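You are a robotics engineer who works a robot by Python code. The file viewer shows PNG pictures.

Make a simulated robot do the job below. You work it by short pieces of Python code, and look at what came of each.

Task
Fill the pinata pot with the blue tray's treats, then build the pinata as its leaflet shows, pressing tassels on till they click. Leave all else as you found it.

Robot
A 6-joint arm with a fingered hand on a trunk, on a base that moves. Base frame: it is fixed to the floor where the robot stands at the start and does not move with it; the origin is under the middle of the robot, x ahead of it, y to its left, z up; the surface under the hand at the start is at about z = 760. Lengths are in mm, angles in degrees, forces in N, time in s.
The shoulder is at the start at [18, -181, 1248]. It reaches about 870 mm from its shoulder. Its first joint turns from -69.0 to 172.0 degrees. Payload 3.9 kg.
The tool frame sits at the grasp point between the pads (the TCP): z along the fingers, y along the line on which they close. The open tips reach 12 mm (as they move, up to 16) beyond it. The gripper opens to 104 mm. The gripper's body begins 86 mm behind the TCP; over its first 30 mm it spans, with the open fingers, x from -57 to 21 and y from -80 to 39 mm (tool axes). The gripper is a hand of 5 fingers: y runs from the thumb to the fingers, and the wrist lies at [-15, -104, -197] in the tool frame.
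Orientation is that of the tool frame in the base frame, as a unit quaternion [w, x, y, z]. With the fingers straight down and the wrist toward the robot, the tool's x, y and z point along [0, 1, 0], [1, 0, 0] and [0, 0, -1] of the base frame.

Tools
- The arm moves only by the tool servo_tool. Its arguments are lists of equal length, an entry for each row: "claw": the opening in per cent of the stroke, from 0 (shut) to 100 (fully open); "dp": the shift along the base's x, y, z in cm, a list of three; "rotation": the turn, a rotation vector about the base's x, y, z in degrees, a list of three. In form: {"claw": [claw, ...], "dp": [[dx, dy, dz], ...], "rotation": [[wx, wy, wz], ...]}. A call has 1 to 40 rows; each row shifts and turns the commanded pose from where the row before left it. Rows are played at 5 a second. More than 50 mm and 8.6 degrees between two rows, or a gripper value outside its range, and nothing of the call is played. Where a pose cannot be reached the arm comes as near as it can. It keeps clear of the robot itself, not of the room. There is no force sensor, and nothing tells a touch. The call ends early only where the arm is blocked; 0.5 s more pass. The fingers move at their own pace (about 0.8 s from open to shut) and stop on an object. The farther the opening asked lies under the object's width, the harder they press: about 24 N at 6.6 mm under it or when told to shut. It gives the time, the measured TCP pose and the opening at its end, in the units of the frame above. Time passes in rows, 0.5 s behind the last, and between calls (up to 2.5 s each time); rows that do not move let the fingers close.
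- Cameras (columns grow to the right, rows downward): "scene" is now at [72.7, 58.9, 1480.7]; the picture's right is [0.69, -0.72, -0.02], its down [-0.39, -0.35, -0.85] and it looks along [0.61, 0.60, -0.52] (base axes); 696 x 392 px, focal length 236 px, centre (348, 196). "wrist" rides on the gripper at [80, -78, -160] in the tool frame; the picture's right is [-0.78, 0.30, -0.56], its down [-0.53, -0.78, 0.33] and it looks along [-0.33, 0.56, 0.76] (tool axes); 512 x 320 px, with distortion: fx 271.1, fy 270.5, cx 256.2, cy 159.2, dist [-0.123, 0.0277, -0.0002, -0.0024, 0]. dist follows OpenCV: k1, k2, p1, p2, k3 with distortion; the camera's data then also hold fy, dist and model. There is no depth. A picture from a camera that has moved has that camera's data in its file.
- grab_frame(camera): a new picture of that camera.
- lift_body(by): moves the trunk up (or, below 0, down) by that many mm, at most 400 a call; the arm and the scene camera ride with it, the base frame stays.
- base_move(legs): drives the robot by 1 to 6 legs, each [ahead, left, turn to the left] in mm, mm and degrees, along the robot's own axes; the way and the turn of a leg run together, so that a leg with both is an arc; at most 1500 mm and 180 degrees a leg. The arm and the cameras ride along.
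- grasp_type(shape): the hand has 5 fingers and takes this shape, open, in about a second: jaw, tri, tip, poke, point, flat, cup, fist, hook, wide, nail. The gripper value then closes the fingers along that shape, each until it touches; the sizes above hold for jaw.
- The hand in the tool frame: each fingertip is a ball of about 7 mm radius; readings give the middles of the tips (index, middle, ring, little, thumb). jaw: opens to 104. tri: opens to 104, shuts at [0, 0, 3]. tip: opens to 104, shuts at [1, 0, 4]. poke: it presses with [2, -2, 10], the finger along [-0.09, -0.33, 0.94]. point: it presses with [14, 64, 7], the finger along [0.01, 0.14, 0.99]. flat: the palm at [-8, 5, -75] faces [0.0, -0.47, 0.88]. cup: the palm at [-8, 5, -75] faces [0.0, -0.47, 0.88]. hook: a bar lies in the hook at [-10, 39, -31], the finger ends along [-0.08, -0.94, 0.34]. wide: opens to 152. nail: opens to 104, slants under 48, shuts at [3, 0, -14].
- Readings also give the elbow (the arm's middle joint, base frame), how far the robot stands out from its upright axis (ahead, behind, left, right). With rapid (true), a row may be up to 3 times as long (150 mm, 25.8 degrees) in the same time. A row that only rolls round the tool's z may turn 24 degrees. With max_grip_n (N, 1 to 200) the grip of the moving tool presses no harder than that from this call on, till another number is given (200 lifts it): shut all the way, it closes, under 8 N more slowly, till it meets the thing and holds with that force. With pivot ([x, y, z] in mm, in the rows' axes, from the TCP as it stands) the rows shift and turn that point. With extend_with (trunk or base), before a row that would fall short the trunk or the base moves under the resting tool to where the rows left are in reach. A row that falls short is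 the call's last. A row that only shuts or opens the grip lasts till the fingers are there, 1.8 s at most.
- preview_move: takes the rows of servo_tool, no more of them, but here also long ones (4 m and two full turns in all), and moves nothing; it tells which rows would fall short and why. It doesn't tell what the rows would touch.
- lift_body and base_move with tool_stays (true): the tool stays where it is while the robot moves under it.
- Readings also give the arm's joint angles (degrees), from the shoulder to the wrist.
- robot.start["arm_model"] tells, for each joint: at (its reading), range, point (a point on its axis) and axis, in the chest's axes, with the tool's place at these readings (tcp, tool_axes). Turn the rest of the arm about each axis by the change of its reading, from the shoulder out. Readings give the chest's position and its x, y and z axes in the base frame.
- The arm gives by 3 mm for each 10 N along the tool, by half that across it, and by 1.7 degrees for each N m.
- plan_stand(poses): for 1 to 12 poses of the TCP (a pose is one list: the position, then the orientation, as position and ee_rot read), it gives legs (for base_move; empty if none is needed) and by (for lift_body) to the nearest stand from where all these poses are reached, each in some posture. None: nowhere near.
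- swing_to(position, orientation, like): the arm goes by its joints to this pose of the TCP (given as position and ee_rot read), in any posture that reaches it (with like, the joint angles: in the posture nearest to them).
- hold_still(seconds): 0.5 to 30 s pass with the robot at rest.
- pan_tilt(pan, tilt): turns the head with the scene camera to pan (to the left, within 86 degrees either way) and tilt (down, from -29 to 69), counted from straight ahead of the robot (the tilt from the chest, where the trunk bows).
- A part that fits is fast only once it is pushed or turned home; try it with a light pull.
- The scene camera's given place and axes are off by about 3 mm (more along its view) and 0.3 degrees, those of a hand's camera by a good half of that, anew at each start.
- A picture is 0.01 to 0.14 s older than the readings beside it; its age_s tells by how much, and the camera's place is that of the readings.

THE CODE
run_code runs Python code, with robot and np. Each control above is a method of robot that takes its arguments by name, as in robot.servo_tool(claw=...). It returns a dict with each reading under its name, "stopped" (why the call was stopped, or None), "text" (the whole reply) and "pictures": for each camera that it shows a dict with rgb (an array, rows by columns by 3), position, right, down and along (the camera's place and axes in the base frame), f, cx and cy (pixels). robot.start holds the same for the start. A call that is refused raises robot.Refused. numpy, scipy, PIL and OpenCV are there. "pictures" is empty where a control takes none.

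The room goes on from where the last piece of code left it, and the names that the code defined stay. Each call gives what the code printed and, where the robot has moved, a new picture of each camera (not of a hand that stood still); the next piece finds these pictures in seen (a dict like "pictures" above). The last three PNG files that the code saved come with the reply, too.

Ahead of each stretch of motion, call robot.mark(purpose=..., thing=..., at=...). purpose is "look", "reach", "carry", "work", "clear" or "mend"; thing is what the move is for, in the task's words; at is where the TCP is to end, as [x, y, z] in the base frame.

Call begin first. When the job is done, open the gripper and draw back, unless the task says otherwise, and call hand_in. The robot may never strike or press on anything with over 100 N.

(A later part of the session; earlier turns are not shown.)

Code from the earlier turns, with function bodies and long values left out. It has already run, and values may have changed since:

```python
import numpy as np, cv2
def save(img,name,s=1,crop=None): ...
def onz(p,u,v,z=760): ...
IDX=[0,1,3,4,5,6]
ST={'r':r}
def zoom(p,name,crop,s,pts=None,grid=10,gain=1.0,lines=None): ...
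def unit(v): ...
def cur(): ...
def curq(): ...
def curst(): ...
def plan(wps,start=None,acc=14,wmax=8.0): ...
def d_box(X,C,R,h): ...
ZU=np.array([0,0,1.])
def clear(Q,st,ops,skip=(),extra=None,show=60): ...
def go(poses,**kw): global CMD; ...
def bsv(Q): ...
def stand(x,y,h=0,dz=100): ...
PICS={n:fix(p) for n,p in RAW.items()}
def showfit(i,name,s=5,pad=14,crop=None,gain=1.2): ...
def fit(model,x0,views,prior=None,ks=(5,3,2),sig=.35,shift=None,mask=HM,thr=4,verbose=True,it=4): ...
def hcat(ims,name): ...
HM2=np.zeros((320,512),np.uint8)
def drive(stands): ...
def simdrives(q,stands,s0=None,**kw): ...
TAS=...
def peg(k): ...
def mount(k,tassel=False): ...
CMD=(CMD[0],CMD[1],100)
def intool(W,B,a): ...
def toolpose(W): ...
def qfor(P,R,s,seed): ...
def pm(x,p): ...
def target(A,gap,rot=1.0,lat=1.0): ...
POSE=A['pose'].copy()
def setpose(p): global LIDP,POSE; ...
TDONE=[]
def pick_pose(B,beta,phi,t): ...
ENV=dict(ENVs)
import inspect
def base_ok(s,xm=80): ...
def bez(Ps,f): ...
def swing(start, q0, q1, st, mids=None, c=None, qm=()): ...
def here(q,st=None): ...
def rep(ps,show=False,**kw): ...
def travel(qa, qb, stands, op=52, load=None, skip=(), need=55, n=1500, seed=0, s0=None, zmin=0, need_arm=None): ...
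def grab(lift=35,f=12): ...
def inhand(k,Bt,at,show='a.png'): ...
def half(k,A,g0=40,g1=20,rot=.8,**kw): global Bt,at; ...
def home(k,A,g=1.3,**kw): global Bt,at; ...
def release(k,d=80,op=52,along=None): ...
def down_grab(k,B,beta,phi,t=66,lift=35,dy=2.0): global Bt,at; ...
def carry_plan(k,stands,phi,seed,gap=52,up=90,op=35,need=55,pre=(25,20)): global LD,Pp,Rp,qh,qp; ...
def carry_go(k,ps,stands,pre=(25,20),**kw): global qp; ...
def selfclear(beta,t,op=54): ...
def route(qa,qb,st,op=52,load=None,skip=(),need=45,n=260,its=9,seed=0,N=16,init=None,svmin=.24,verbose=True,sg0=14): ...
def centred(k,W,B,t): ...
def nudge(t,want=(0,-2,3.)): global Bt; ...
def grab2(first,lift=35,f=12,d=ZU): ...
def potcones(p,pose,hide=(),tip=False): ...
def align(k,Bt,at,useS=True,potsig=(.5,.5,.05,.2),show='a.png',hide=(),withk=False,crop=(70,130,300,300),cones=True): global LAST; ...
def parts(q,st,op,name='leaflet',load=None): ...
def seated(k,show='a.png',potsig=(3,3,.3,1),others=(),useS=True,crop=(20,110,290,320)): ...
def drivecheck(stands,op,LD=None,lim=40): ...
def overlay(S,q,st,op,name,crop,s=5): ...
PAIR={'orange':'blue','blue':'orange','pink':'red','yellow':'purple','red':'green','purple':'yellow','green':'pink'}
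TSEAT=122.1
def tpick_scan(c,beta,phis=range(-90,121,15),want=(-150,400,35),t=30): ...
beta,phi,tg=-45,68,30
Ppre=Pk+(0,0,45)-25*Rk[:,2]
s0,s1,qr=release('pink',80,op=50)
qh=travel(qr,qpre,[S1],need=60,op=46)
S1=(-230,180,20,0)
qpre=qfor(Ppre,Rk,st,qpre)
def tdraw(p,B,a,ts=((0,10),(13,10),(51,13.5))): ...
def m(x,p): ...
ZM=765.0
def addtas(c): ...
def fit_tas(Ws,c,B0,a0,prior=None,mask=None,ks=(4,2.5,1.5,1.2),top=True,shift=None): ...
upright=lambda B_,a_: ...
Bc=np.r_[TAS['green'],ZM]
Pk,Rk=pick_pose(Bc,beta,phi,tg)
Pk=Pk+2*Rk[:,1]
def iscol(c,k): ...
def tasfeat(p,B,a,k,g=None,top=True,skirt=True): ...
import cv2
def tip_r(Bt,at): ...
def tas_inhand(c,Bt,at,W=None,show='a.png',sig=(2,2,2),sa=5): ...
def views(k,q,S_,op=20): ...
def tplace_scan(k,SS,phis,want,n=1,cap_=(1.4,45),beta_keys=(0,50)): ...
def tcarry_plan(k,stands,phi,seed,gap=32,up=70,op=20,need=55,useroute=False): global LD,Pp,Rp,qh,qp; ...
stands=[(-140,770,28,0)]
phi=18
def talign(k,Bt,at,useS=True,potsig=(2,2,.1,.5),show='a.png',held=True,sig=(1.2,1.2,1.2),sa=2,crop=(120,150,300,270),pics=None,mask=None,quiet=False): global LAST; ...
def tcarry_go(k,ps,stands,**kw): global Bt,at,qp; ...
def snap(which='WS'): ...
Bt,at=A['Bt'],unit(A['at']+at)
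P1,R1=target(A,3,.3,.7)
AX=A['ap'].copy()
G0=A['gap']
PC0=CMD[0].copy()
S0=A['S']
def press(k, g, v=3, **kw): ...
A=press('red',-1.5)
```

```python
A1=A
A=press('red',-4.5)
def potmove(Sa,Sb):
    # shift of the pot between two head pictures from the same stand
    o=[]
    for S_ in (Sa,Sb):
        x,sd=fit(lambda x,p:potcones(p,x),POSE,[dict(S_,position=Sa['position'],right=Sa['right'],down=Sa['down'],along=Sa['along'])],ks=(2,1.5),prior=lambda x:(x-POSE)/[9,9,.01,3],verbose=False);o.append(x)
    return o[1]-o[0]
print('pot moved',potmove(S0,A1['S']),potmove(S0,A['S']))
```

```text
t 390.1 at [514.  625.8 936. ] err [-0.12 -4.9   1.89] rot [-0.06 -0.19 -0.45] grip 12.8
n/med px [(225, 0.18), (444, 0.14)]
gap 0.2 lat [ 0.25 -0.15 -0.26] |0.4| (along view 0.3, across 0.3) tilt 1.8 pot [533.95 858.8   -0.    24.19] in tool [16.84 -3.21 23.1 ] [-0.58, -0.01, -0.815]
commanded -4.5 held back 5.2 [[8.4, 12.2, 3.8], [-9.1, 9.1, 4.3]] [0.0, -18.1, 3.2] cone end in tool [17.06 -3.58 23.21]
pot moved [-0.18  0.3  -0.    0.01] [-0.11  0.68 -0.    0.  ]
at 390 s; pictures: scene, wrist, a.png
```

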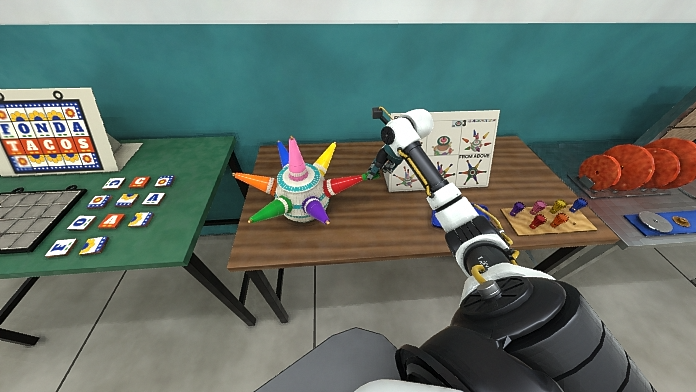

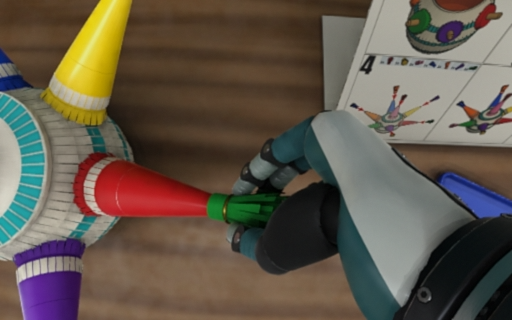

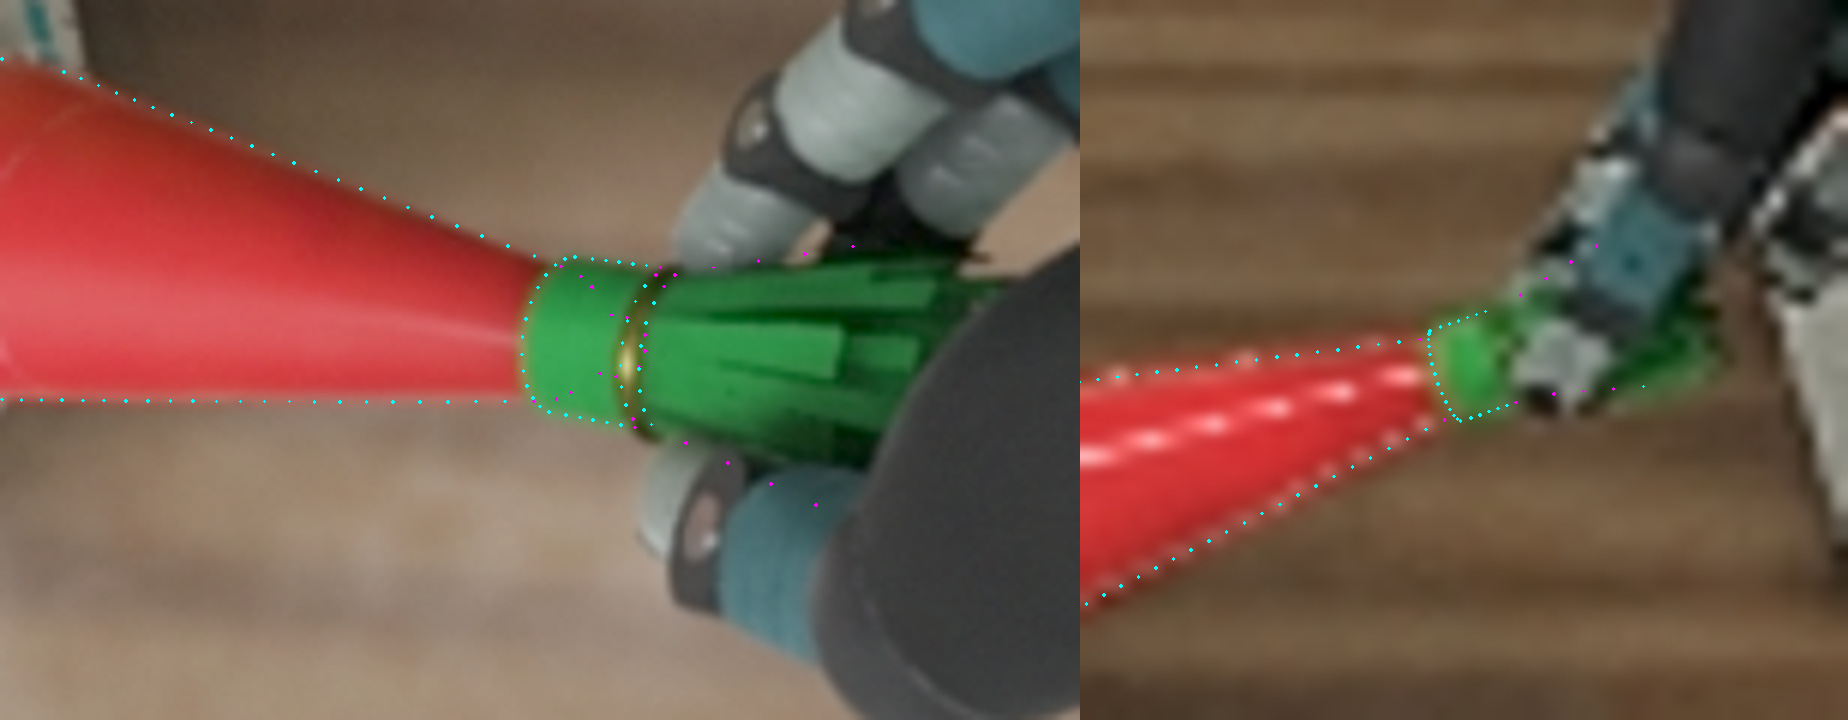

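```python
def talign2(k,**kw):
    return talign(k,Bt,at,**kw)
src=inspect.getsource(talign).replace('ea/1.','ea/slide').replace('quiet=False','quiet=False,slide=1.').replace("print('gap %.1f'%gap,","print('cone out %.1f'%((x[9:12]-pegp(k,x[5:9])[0])@ap),'gap %.1f'%gap,")
exec(src)
A=press('red',5,v=4,slide=6)
```

```text
t 391.2 at [512.9 620.3 938.1] err [-0.38 -1.83 -0.04] rot [ 0.06 -0.17 -0.3 ] grip 12.8
n/med px [(224, 0.19), (450, 0.17)]
cone out 7.5 gap 0.3 lat [ 0.33 -0.22 -0.39] |0.6| (along view 0.4, across 0.4) tilt 2.0 pot [533.27 858.62   0.01  24.16] in tool [17.09 -3.14 23.55] [-0.572, -0.029, -0.82]
commanded 5 held back 1.7 [[8.4, 12.2, 3.8], [-9.1, 9.1, 4.3]] [0.0, -18.1, 3.2] cone end in tool [17.41 -3.66 23.67]
at 391 s; pictures: scene, wrist, a.png
```

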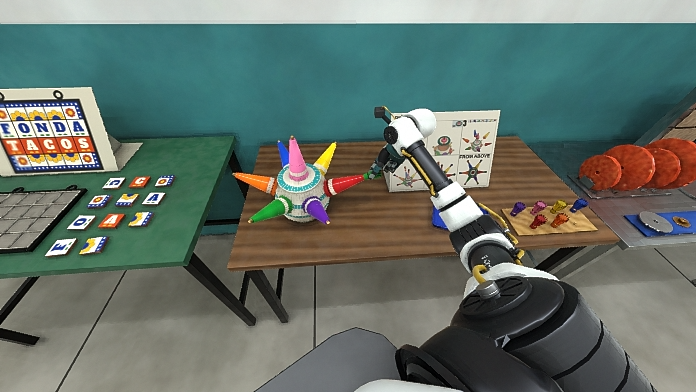

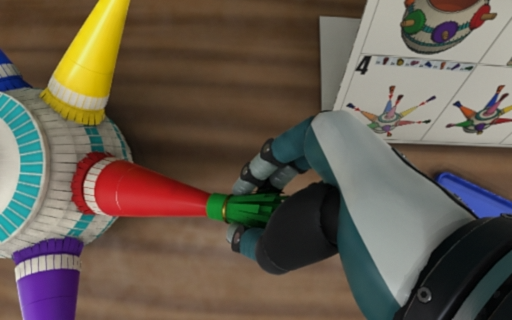

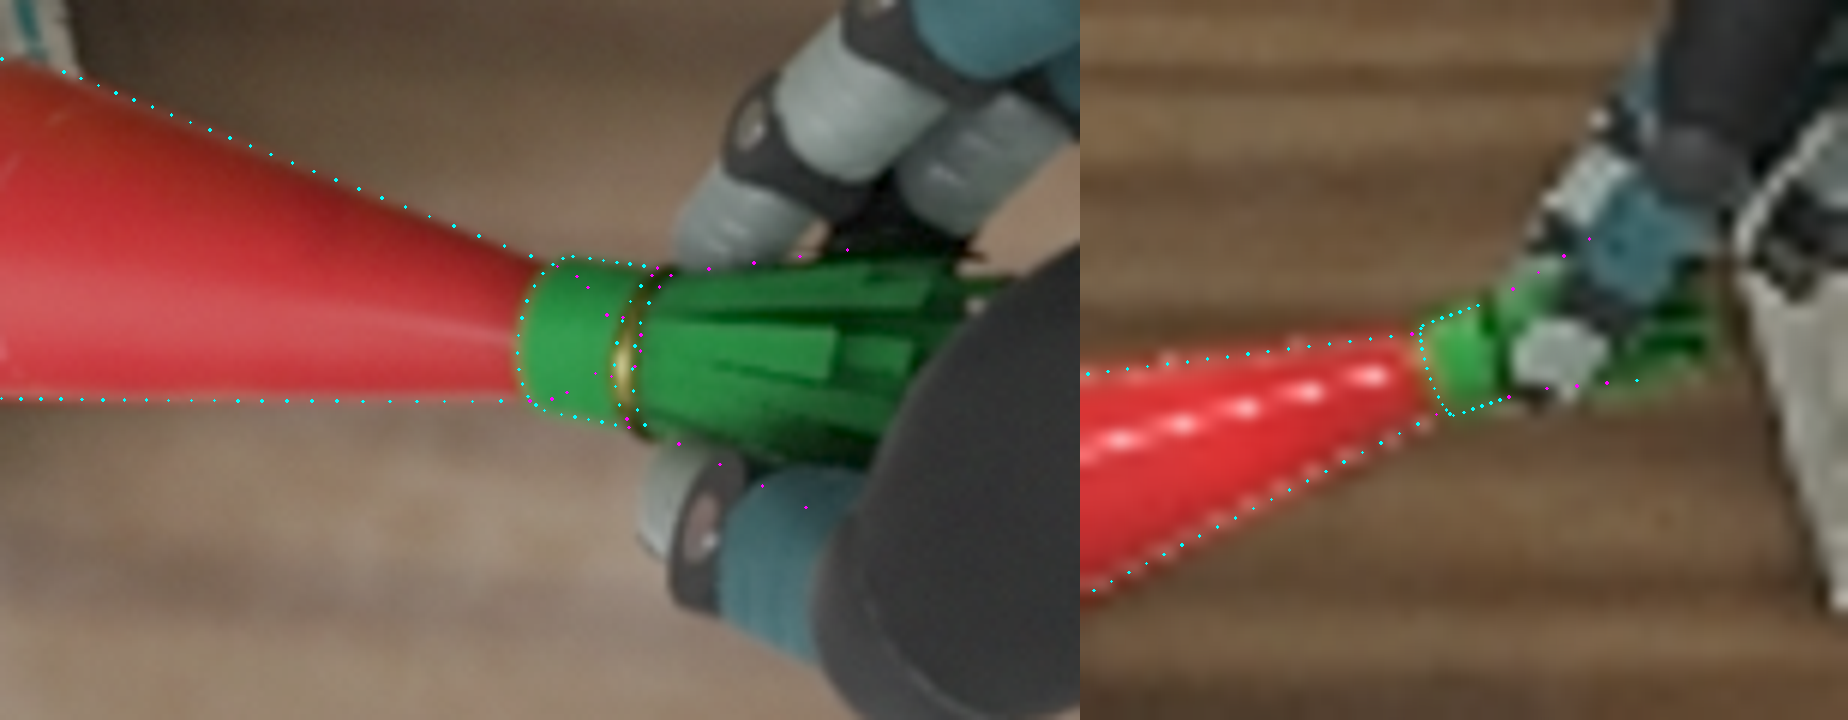

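```python
A=press('red',-2,v=4,slide=6)
TDONE.append('red');mount('red',True)
tpick_scan('blue',-45,want=(-200,300,30))
```

```text
t 391.9 at [513.5 625.8 936.8] err [-0.4  -2.64  1.63] rot [-0.01 -0.32 -0.4 ] grip 12.8
n/med px [(226, 0.16), (456, 0.14)]
cone out 3.3 gap 0.4 lat [ 0.26 -0.47 -0.94] |1.1| (along view 1.0, across 0.4) tilt 2.3 pot [532.26 858.59   0.02  24.18] in tool [16.96 -3.24 22.93] [-0.566, -0.029, -0.824]
commanded -2 held back 3.1 [[8.4, 12.2, 3.8], [-9.1, 9.1, 4.3]] [0.0, -18.1, 3.2] cone end in tool [17.79 -4.03 22.81]
blue -45 -60 [(0.34, 1.76, 8, 't_yellow', (-190, 300, 30, 0), [9, 40, 60, -18, -65, 34]), (0.34, 1.44, 8, 't_yellow', (-220, 300, 30, 0), [19, 38, 48, -22, -60, 31])]
blue -45 -45 [(0.41, 1.51, 10, 't_red', (-190, 300, 30, 0), [-3, 45, 70, -13, -56, 31]), (0.41, 1.73, 10, 't_red', (-220, 300, 30, 0), [6, 42, 61, -15, -52, 26])]
blue -45 45 [(0.34, 0.92, 9, 't_yellow', (-250, 200, 30, 0), [6, 60, 53, 119, -48, -136]), (0.33, 0.97, 9, 't_yellow', (-160, 300, 20, 0), [7, 60, 49, 122, -58, -145])]
blue -45 60 [(0.65, 1.0, 17, 't_yellow', (-220, 150, 30, 0), [4, 60, 57, 121, -57, -143]), (0.65, 1.0, 17, 't_yellow', (-130, 250, 20, 0), [3, 61, 56, 123, -66, -151])]
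blue -45 75 [(0.76, 1.17, 20, 'table', (-190, 100, 30, 0), [5, 58, 61, 118, -67, -148]), (0.76, 1.14, 20, 'table', (-130, 200, 20, 0), [14, 55, 52, 111, -81, -155])]
blue -45 90 [(0.75, 1.16, 20, 'table', (-190, 50, 30, 0), [20, 50, 52, 103, -85, -154]), (0.75, 1.41, 20, 'table', (-160, 50, 30, 0), [8, 55, 65, 112, -77, -151])]
blue -45 105 [(0.74, 1.24, 20, 'table', (-130, 0, 30, 0), [12, 49, 68, 104, -89, -153]), (0.74, 1.35, 20, 'table', (-100, 0, 30, 0), [3, 53, 77, 110, -82, -152])]
blue -45 120 [(0.73, 1.26, 20, 'table', (-70, -50, 30, 0), [9, 45, 80, 100, -96, -153]), (0.73, 1.37, 20, 'table', (-40, -50, 30, 0), [1, 49, 88, 104, -90, -151])]
at 392 s; pictures: scene, wrist, a.png
```

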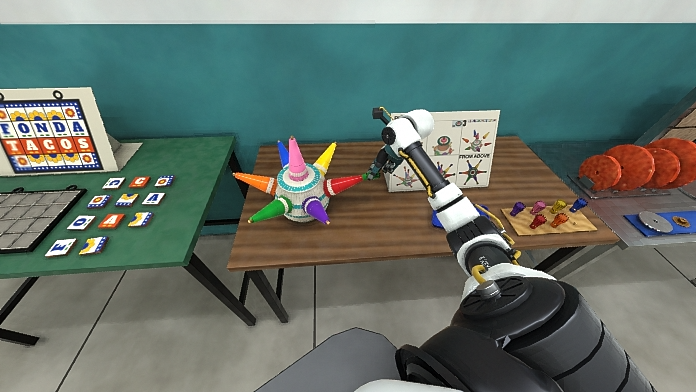

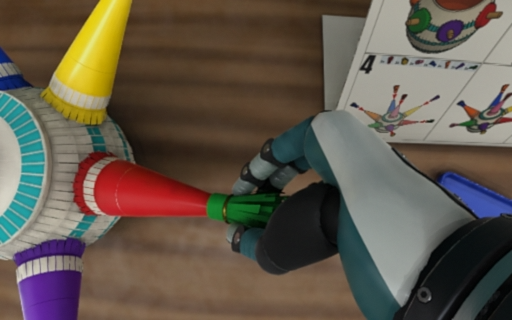

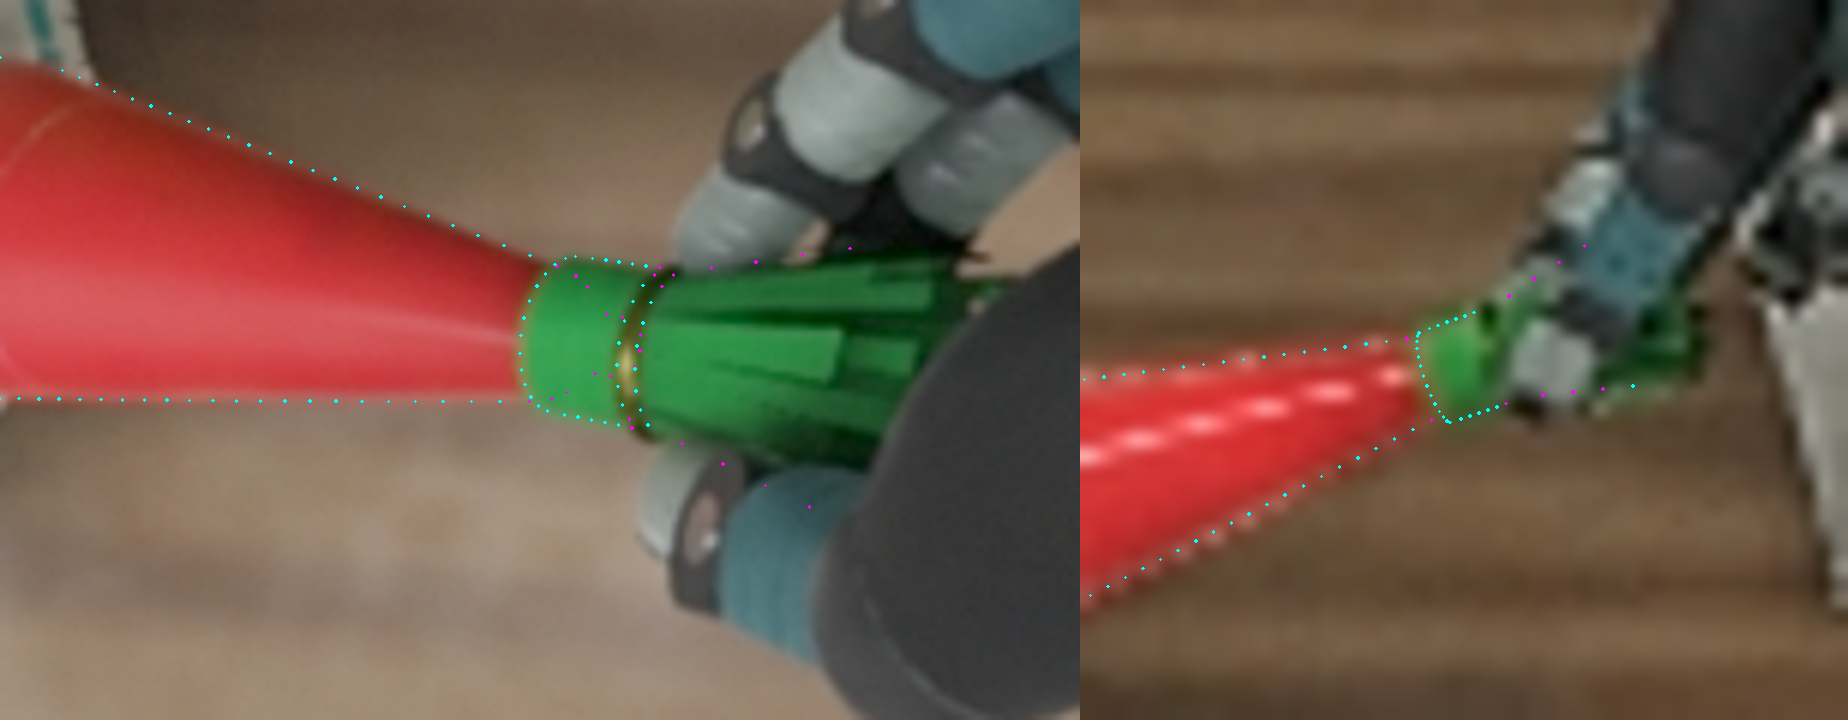

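```python
Sx=[p for n,p in PICS.items() if n.startswith('S') and 'r' in p and abs(p['r']['robot x, y, heading'][0]+205.4)<1][0]
zoom(Sx,'a.png',(400,150,600,320),6)
for z in (700,760,800,850): print(z,onz(Sx,470,247,z).round(),onz(Sx,545,232,z).round())
def tleave_plan(k,c,beta_,phi_,S1_,seed,t=30,back=55,stands_=None):
    global beta,phi,tg,S1,stands,Pk,Rk,Ppre,qpre,qh,s1
    beta,phi,tg,S1=beta_,phi_,t,S1_;stands=stands_ or [S1];st1=stand(*S1);Bc=np.r_[TAS[c],ZM]
    Pk,Rk=pick_pose(Bc,beta,phi,tg);qk=qfor(Pk,Rk,S1,np.insert(np.array(seed,float),2,0));print('qk',qk[IDX].round(),bsv(qk[None]),clear([qk],st1,46))
    Ppre=Pk+(0,0,40)-28*Rk[:,2];qpre=qfor(Ppre,Rk,S1,qk);print('qpre',qpre[IDX].round(),bsv(qpre[None]),clear([qpre],st1,46))
    st=curst();P0,R0,_=CMD
    s0,s1,qr=release(k,back,op=44,along=unit(-R0[:,2]+.6*peg(k)[1]))
    qh=travel(qr,qpre,stands,need=60,op=46);simdrives(qh,stands,op=46)
    qm1=route(qr,qh,st,need=60,n=150,its=6,op=46)
    ps=[s0]+plan([dict(p=s1[0],b=12,v=25)]+swing(s1,qr,qh,st,qm=qm1),start=s0);Q=rep(ps)
    print([clear([q],st,46,show=999)['c_'+k][0] for q in Q[:8]])
    Ph,Rh=here(qh,st1);ps2=plan(swing((Ph,Rh,44),qh,qpre,st1),start=(Ph,Rh,44));Q=rep(ps2,q=qh,st=st1)
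    return ps
ps=tleave_plan('red','blue',-45,72,(-190,110,25,0),[8,55,60,112,-70,-148])
```

```text
700 [ 298. -327.  700.] [ 349. -645.  700.]
760 [ 265. -288.  760.] [ 312. -581.  760.]
800 [ 243. -263.  800.] [ 287. -539.  800.]
850 [ 216. -231.  850.] [ 256. -486.  850.]
qk [  13.   52.   61.  107.  -69. -143.] [0.36] {'table': (20, 0, 'hand'), 't_yellow': (25, 0, 'hand'), 't_blue': (9, 0, 'hand')}
qpre [  -0.   65.   76.  121.  -61. -138.] [0.35] {'t_yellow': (52, 0, 'hand'), 't_blue': (28, 0, 'hand')}
travel [ 13.  60.  88.  65. -78.  59.] cost 726 clear 61 sv 0.35 here [510. 527. 929.] there [ 443. -162.  927.]
drive {'c_red': (56, 'hand')} maxx -138 legs 555 tcp end [ 443.06 -161.72  926.92]
route cost 172 len 172 sv 0.33 clear [23. 35. 46. 55. 63. 68. 72. 74. 74. 73. 72. 69. 67. 64. 60. 56.]
rows 9 ikerr 0.0001 margin 23 maxdq 5 qend [ 13.  60.  88.  65. -78.  59.] clear {'c_red': (4, 2, 'hand')}
  sv min 0.34 j2 min 43
[5, 4, 4, 15, 40, 64, 62, 54]
rows 24 ikerr 0.0001 margin 34 maxdq 10 qend [  -0.   65.   76.  121.  -61. -138.] clear {'t_yellow': (51, 20, 'hand'), 't_blue': (28, 23, 'hand')}
  sv min 0.35 j2 min 60
at 392 s; pictures: a.png
```

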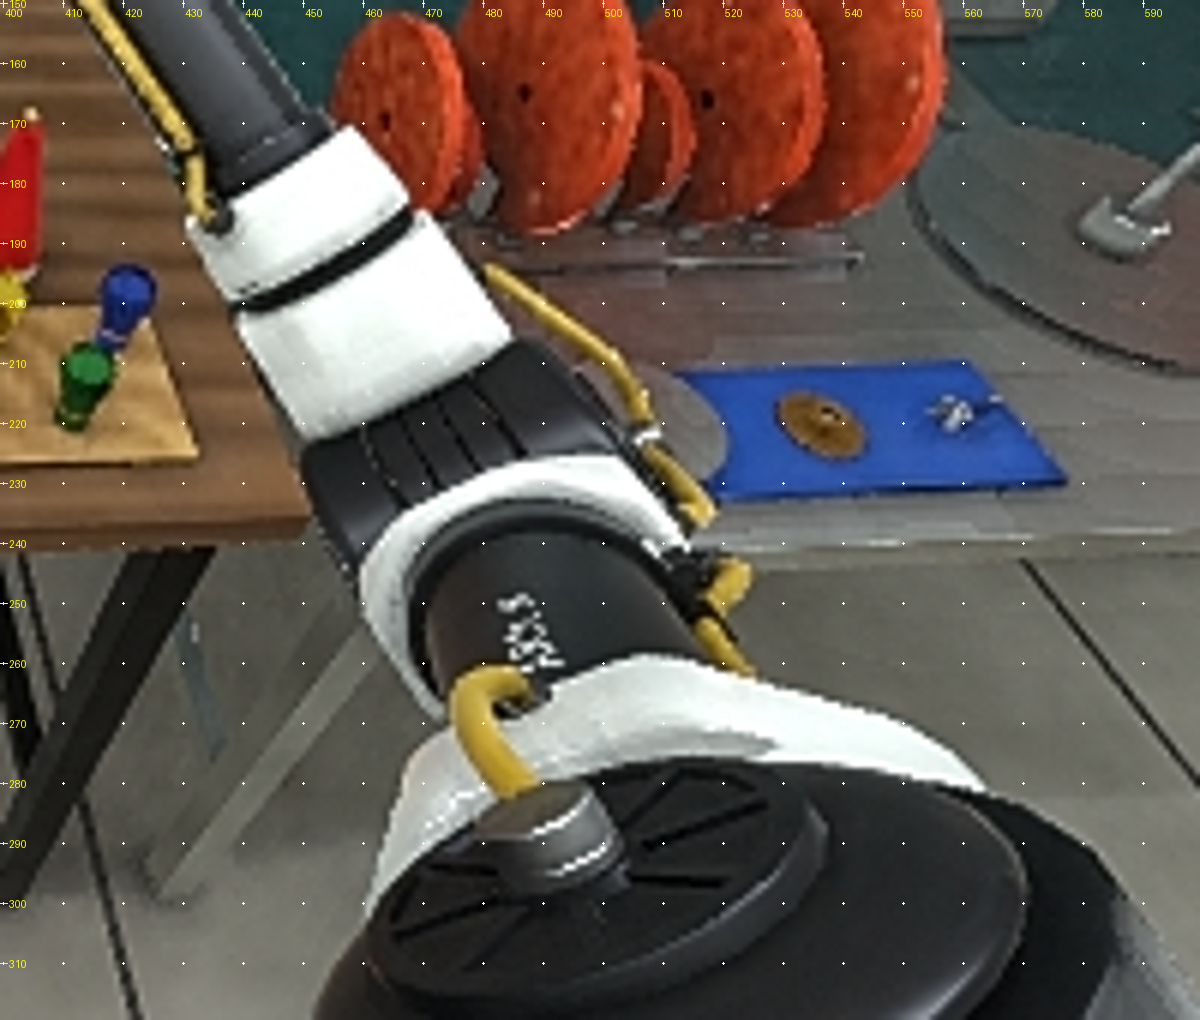

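```python
ENV['grey']=lambda X:np.minimum(d_box(X,np.array([625,-1000,380]),np.eye(3),np.array([325,670,385])),d_box(X,np.array([730,-620,880]),np.eye(3),np.array([150,240,120])))
def tleave_go(k,ps,n=5):
    robot.mark(purpose='clear',thing='%s tassel on the %s cone'%(PAIR[k],k),at=[float(v) for v in s1[0]])
    go(ps[:n]);W,S=snap();P,R=toolpose(W);Bk,ak=peg(k);b,c=intool(W,Bk+TSEAT*ak,ak)
    A=talign(k,b,c,pics=(W,S),mask=HM2,sig=(3,3,3),sa=3,slide=3,crop=(90,120,290,280));setpose((A['pose']+POSE)/2);return ps[n:]
def tfetch(c,ps):
    global qpre,Bc
    robot.mark(purpose='reach',thing='%s tassel'%c,at=[float(v) for v in Pk])
    if len(ps): go(ps)
    drivecheck(stands,46);drive([s[:3] for s in stands])
    st=curst();q0=curq();qpre=qfor(Ppre,Rk,st,qpre)
    ps=plan(swing(CMD,q0,qpre,st));ps[-1]=(Ppre,Rk,44);Q=rep(ps);m=clear(Q,st,46);assert min(v[0] for v in m.values())>12 and bsv(Q).min()>.15;go(ps)
    W=snap('W');B,a,sd=fit_tas([W],c,np.r_[TAS[c],ZM],ZU,prior=upright,mask=HM2,ks=(6,4,2,1.2));print(c,B,sd);showfit(0,'a.png',8,gain=1.6)
    Bc=np.r_[B[:2],ZM];TAS[c]=tuple(B[:2]);addtas(c)
ps=tleave_go('red',ps)
```

```text
t 395.0 at [522.7 559.5 978.1] err [-0.48 -2.64 -1.47] rot [ 0.21 -0.1  -0.18] grip 45.8
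n/med px [(226, 0.18), (464, 0.14)]
cone out 3.5 gap 0.3 lat [ 0.47 -0.22 -0.36] |0.6| (along view 0.3, across 0.6) tilt 1.7 pot [533.25 859.4    0.01  24.17] in tool [ 47.41 -12.58  93.74] [-0.577, 0.004, -0.817]
at 395 s; pictures: scene, wrist, a.png
```

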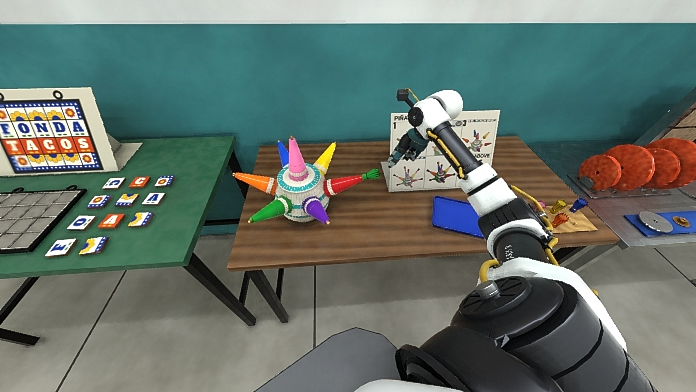

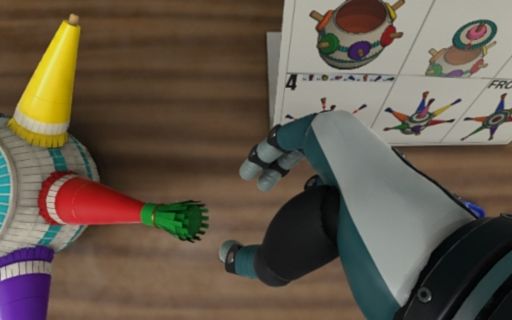

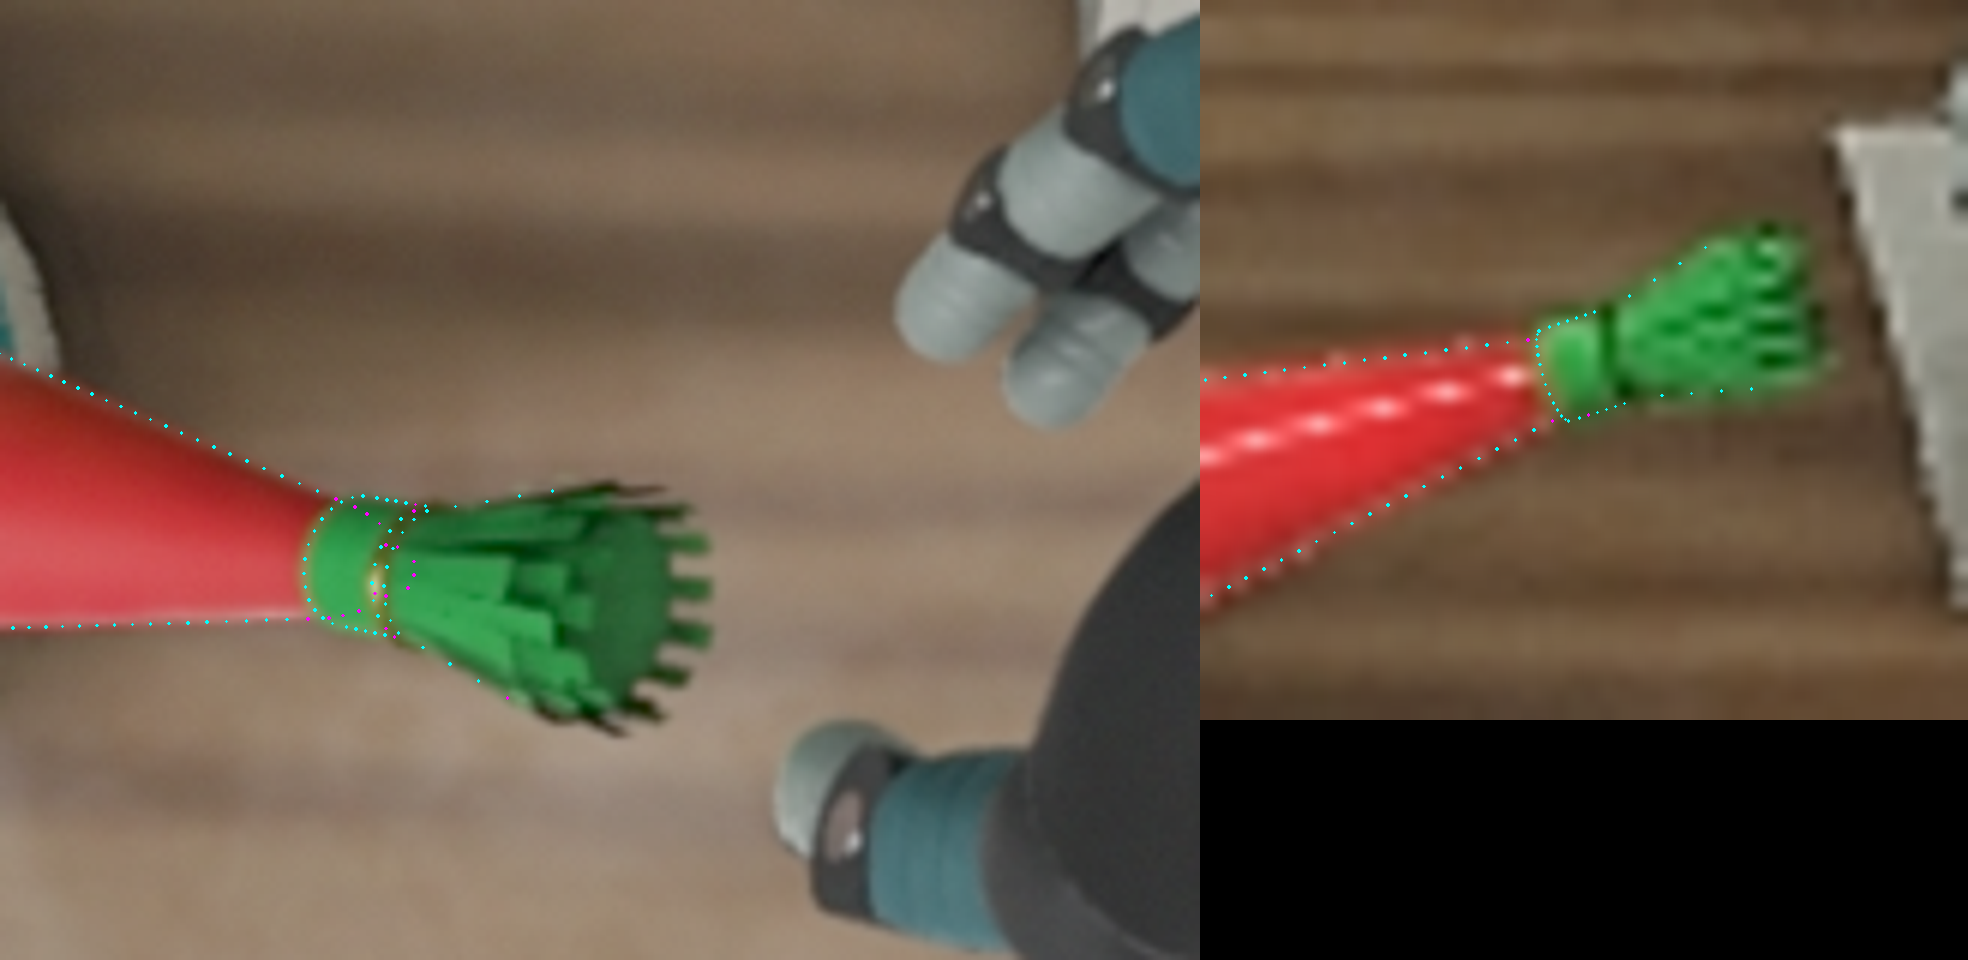

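```python
tfetch('blue',ps)
```

```text
t 396.8 at [511.7 531.  929.4] err [-0.15 -1.03 -0.01] rot [-0.2   0.23 -0.37] grip 45.8
drive clear {'leaflet': 107, 'c_red': 56, 't_purple': 91, 't_pink': 87, 't_red': 118, 't_yellow': 86, 't_orange': 112, 't_blue': 85}
base [-190.5, 111.4, 25.1] tcp [445.8, -152.8, 930.0] t 402.4 grip 45.8
rows 24 ikerr 0.0001 margin 33 maxdq 10 qend [  -2.   67.   75.  124.  -60. -139.] clear {'t_yellow': (51, 20, 'hand'), 't_blue': (28, 23, 'hand')}
  sv min 0.34 j2 min 61
t 407.6 at [ 426.7 -163.2  858. ] err [1.22 0.26 1.08] rot [0.   0.44 0.23] grip 45.8
n/med px [(51, 0.16)]
blue [ 446.14 -154.24  765.3 ] [0.54 0.58 0.54 0.42 0.41]
at 408 s; pictures: scene, wrist, a.png
```

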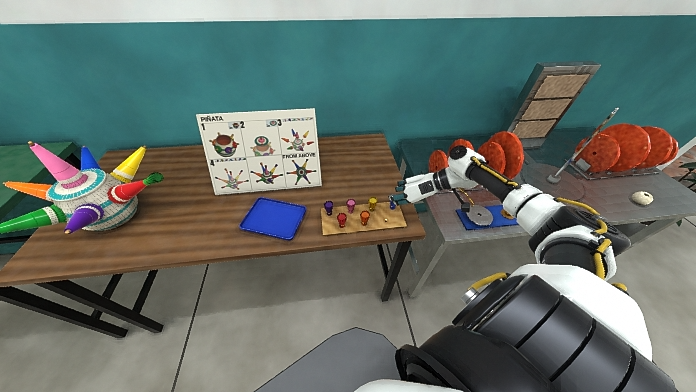

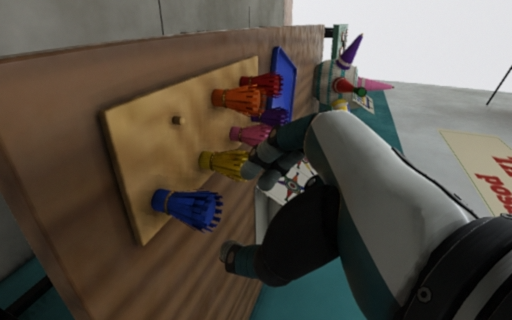

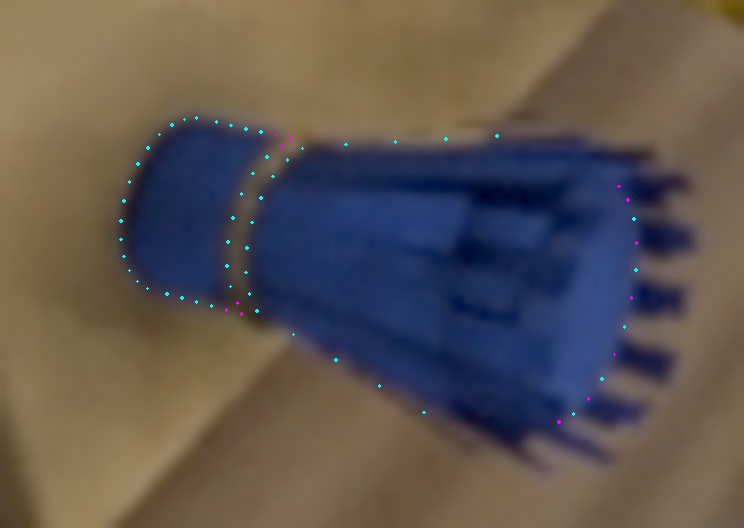

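```python
HM5=np.zeros((320,512),np.uint8)
cv2.fillPoly(HM5,[np.array([(238,168),(243,152),(262,133),(275,120),(310,105),(345,105),(511,210),(511,319),(345,319),(338,258),(285,292),(255,283),(225,273),(216,258),(219,241),(232,237),(258,242),(270,220),(285,203),(278,186),(266,193),(255,183),(245,182)],np.int32)],1)
def tgrab(c,k,f=12,mid=(18,12)):
    global Bt,at,Pk,Rk
    Pk,Rk=pick_pose(Bc,beta,phi,tg);Pk=Pk+3*Rk[:,1]
    ps=plan([dict(p=Pk-mid[0]*Rk[:,2]+(0,0,mid[1]),R=Rk,v=22,b=12),dict(p=Pk,v=12)]);Q=rep(ps);m=clear(Q,curst(),46);assert min(v[0] for v in m.values())>2;go(ps)
    W=snap('W');B,a,sd=fit_tas([W],c,Bc,ZU,prior=lambda B_,a_:np.r_[upright(B_,a_),(B_-Bc)[:2]/1.5],mask=HM5,top=False);Bt,at=intool(W,B,a);g=Bt+tg*at;print(B,'grasp in tool',g)
    assert np.linalg.norm(g-(0,-3,3))<6
    robot.mark(purpose='carry',thing='%s tassel onto the %s cone'%(c,k),at=[float(v) for v in peg(k)[0]+152*peg(k)[1]])
    n=nudge(tg,(0,-3,3.))
    if np.linalg.norm(n[0]-CMD[0])<1.2: grab(35,f)
    else: grab2(n,lift=35,f=f)
    ENV.pop('t_'+c)
    Bt,at=tas_inhand(c,Bt,at)
tgrab('blue','orange')
SS=[(x,y,h,0) for x in range(-280,41,40) for y in range(750,1301,50) for h in (20,30,40,50,60,70)];SS=[s for s in SS if base_ok(s)]
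tplace_scan('orange',SS,(-105,-90,-75,-60,-45,-30,-15),(-100,900,50),n=1)
```

```text
rows 5 ikerr 0.0002 margin 28 maxdq 5 qend [  11.   53.   61.  109.  -68. -144.] clear {'table': (20, 4, 'hand'), 't_yellow': (22, 4, 'hand'), 't_blue': (5, 3, 'hand'), 't_orange': (58, 4, 'hand')}
  sv min 0.35 j2 min 53
t 409.1 at [ 442.3 -153.7  796.1] err [-0.65 -1.27 -1.02] rot [ 0.01 -0.08  0.2 ] grip 45.8
n/med px [(42, 0.19)]
[ 445.45 -152.41  765.61] grasp in tool [-1.14 -3.71  3.92]
t 411.7 at [ 443.5 -152.6  832.4] err [-1.07 -0.15  0.29] rot [ 0.05 -0.07  0.1 ] grip 0.0
[[9.1, 3.7, 3.5], [-8.9, 3.8, 3.8], [-24.9, -7.8, -55.2], [-35.8, -7.8, -62.3], [-0.3, -8.2, 2.6]]
n/med px [(0, None)]
code208:9: RuntimeWarning: invalid value encountered in arccos
  b,c_=intool(W,B,a);print('in tool',b,c_.round(3).tolist(),'turned %.1f'%np.degrees(np.arccos(c_@at)),'grasp',b+30*c_,'sd',sd,'tips t,r',tip_r(b,c_))
in tool [21.18 -2.85 24.02] [-0.71, -0.005, -0.704] turned nan grasp [-0.12 -3.    2.89] sd [3.25 3.25 2.   4.92 4.92] tips t,r (array([23. , 35.6, 30.4]), array([ 2. ,  2.7, -1.8]))
-90 (0.98, 1.42, 59, 'green_table', (-120, 1000, 50, 0), [38, 4, 45, -74, -83, -30]) free [15, 40] between 65 scene-axis 81 dist 790
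-75 (0.98, 1.41, 80, 'green_table', (-120, 1000, 50, 0), [35, 4, 58, -61, -83, -50]) free [16, 41] between 50 scene-axis 81 dist 790
-60 (0.98, 1.47, 88, 'green_table', (-120, 1000, 50, 0), [34, 5, 67, -47, -88, -67]) free [17, 41] between 35 scene-axis 81 dist 790
-45 (0.98, 1.64, 99, 'green_table', (-160, 1000, 50, 0), [42, 11, 62, -30, -90, -80]) free [18, 42] between 18 scene-axis 82 dist 820
-30 (0.94, 1.57, 106, 'pegs', (-240, 1150, 50, 0), [41, 33, 61, 1, -91, -98]) free [10, 28] between 4 scene-axis 74 dist 887
-15 (0.81, 1.3, 106, 'pegs', (-200, 1250, 30, 0), [55, 18, 49, -4, -96, -121]) free [13, 19] between 20 scene-axis 69 dist 864
at 412 s; pictures: scene, wrist, a.png
```

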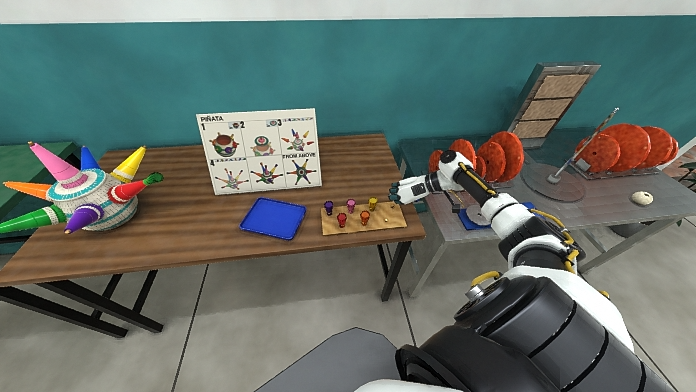

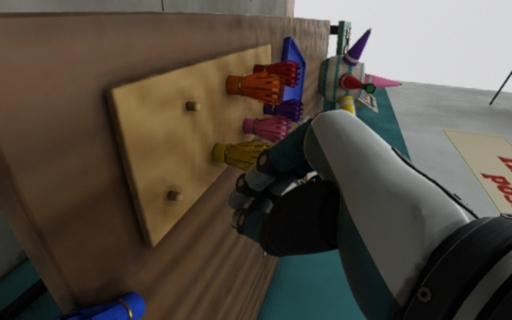

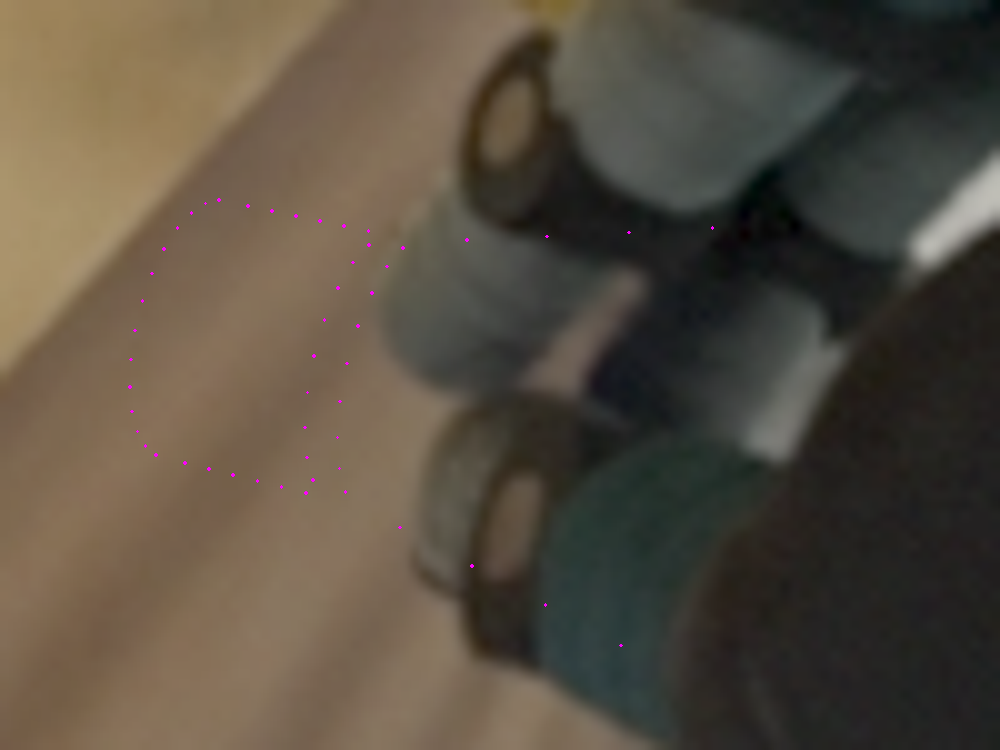

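```python
W,S=snap()
hcat([zoom(W,None,(0,220,200,320),5,gain=1.6),zoom(S,None,(370,170,450,250),8,gain=1.3)],'a.png')
print(onz(W,135,305,770),onz(W,70,318,772),onz(W,0,205,760),onz(W,68,316,760))
```

```text
[ 498.13 -218.99  770.  ] [ 455.61 -257.37  772.  ] [ 387.07 -254.2   760.  ] [ 466.72 -253.78  760.  ]
at 414 s; pictures: a.png
```

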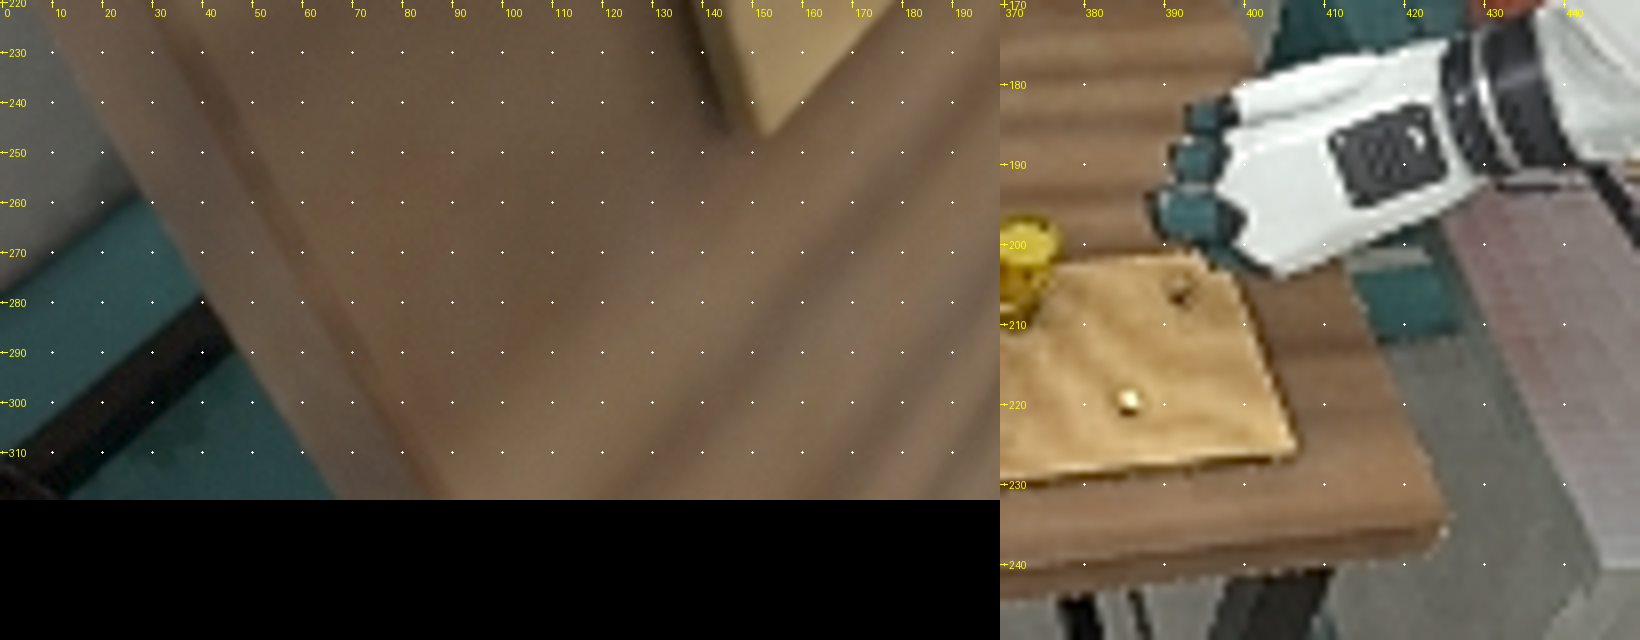

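```python
save(S['rgb'],'s.png',2);zoom(W,'w.png',(0,0,512,320),3,gain=1.5,grid=0)
zoom(S,'a.png',(330,180,480,330),8,gain=1.4)
```

```text
at 414 s; pictures: s.png, w.png, a.png
```

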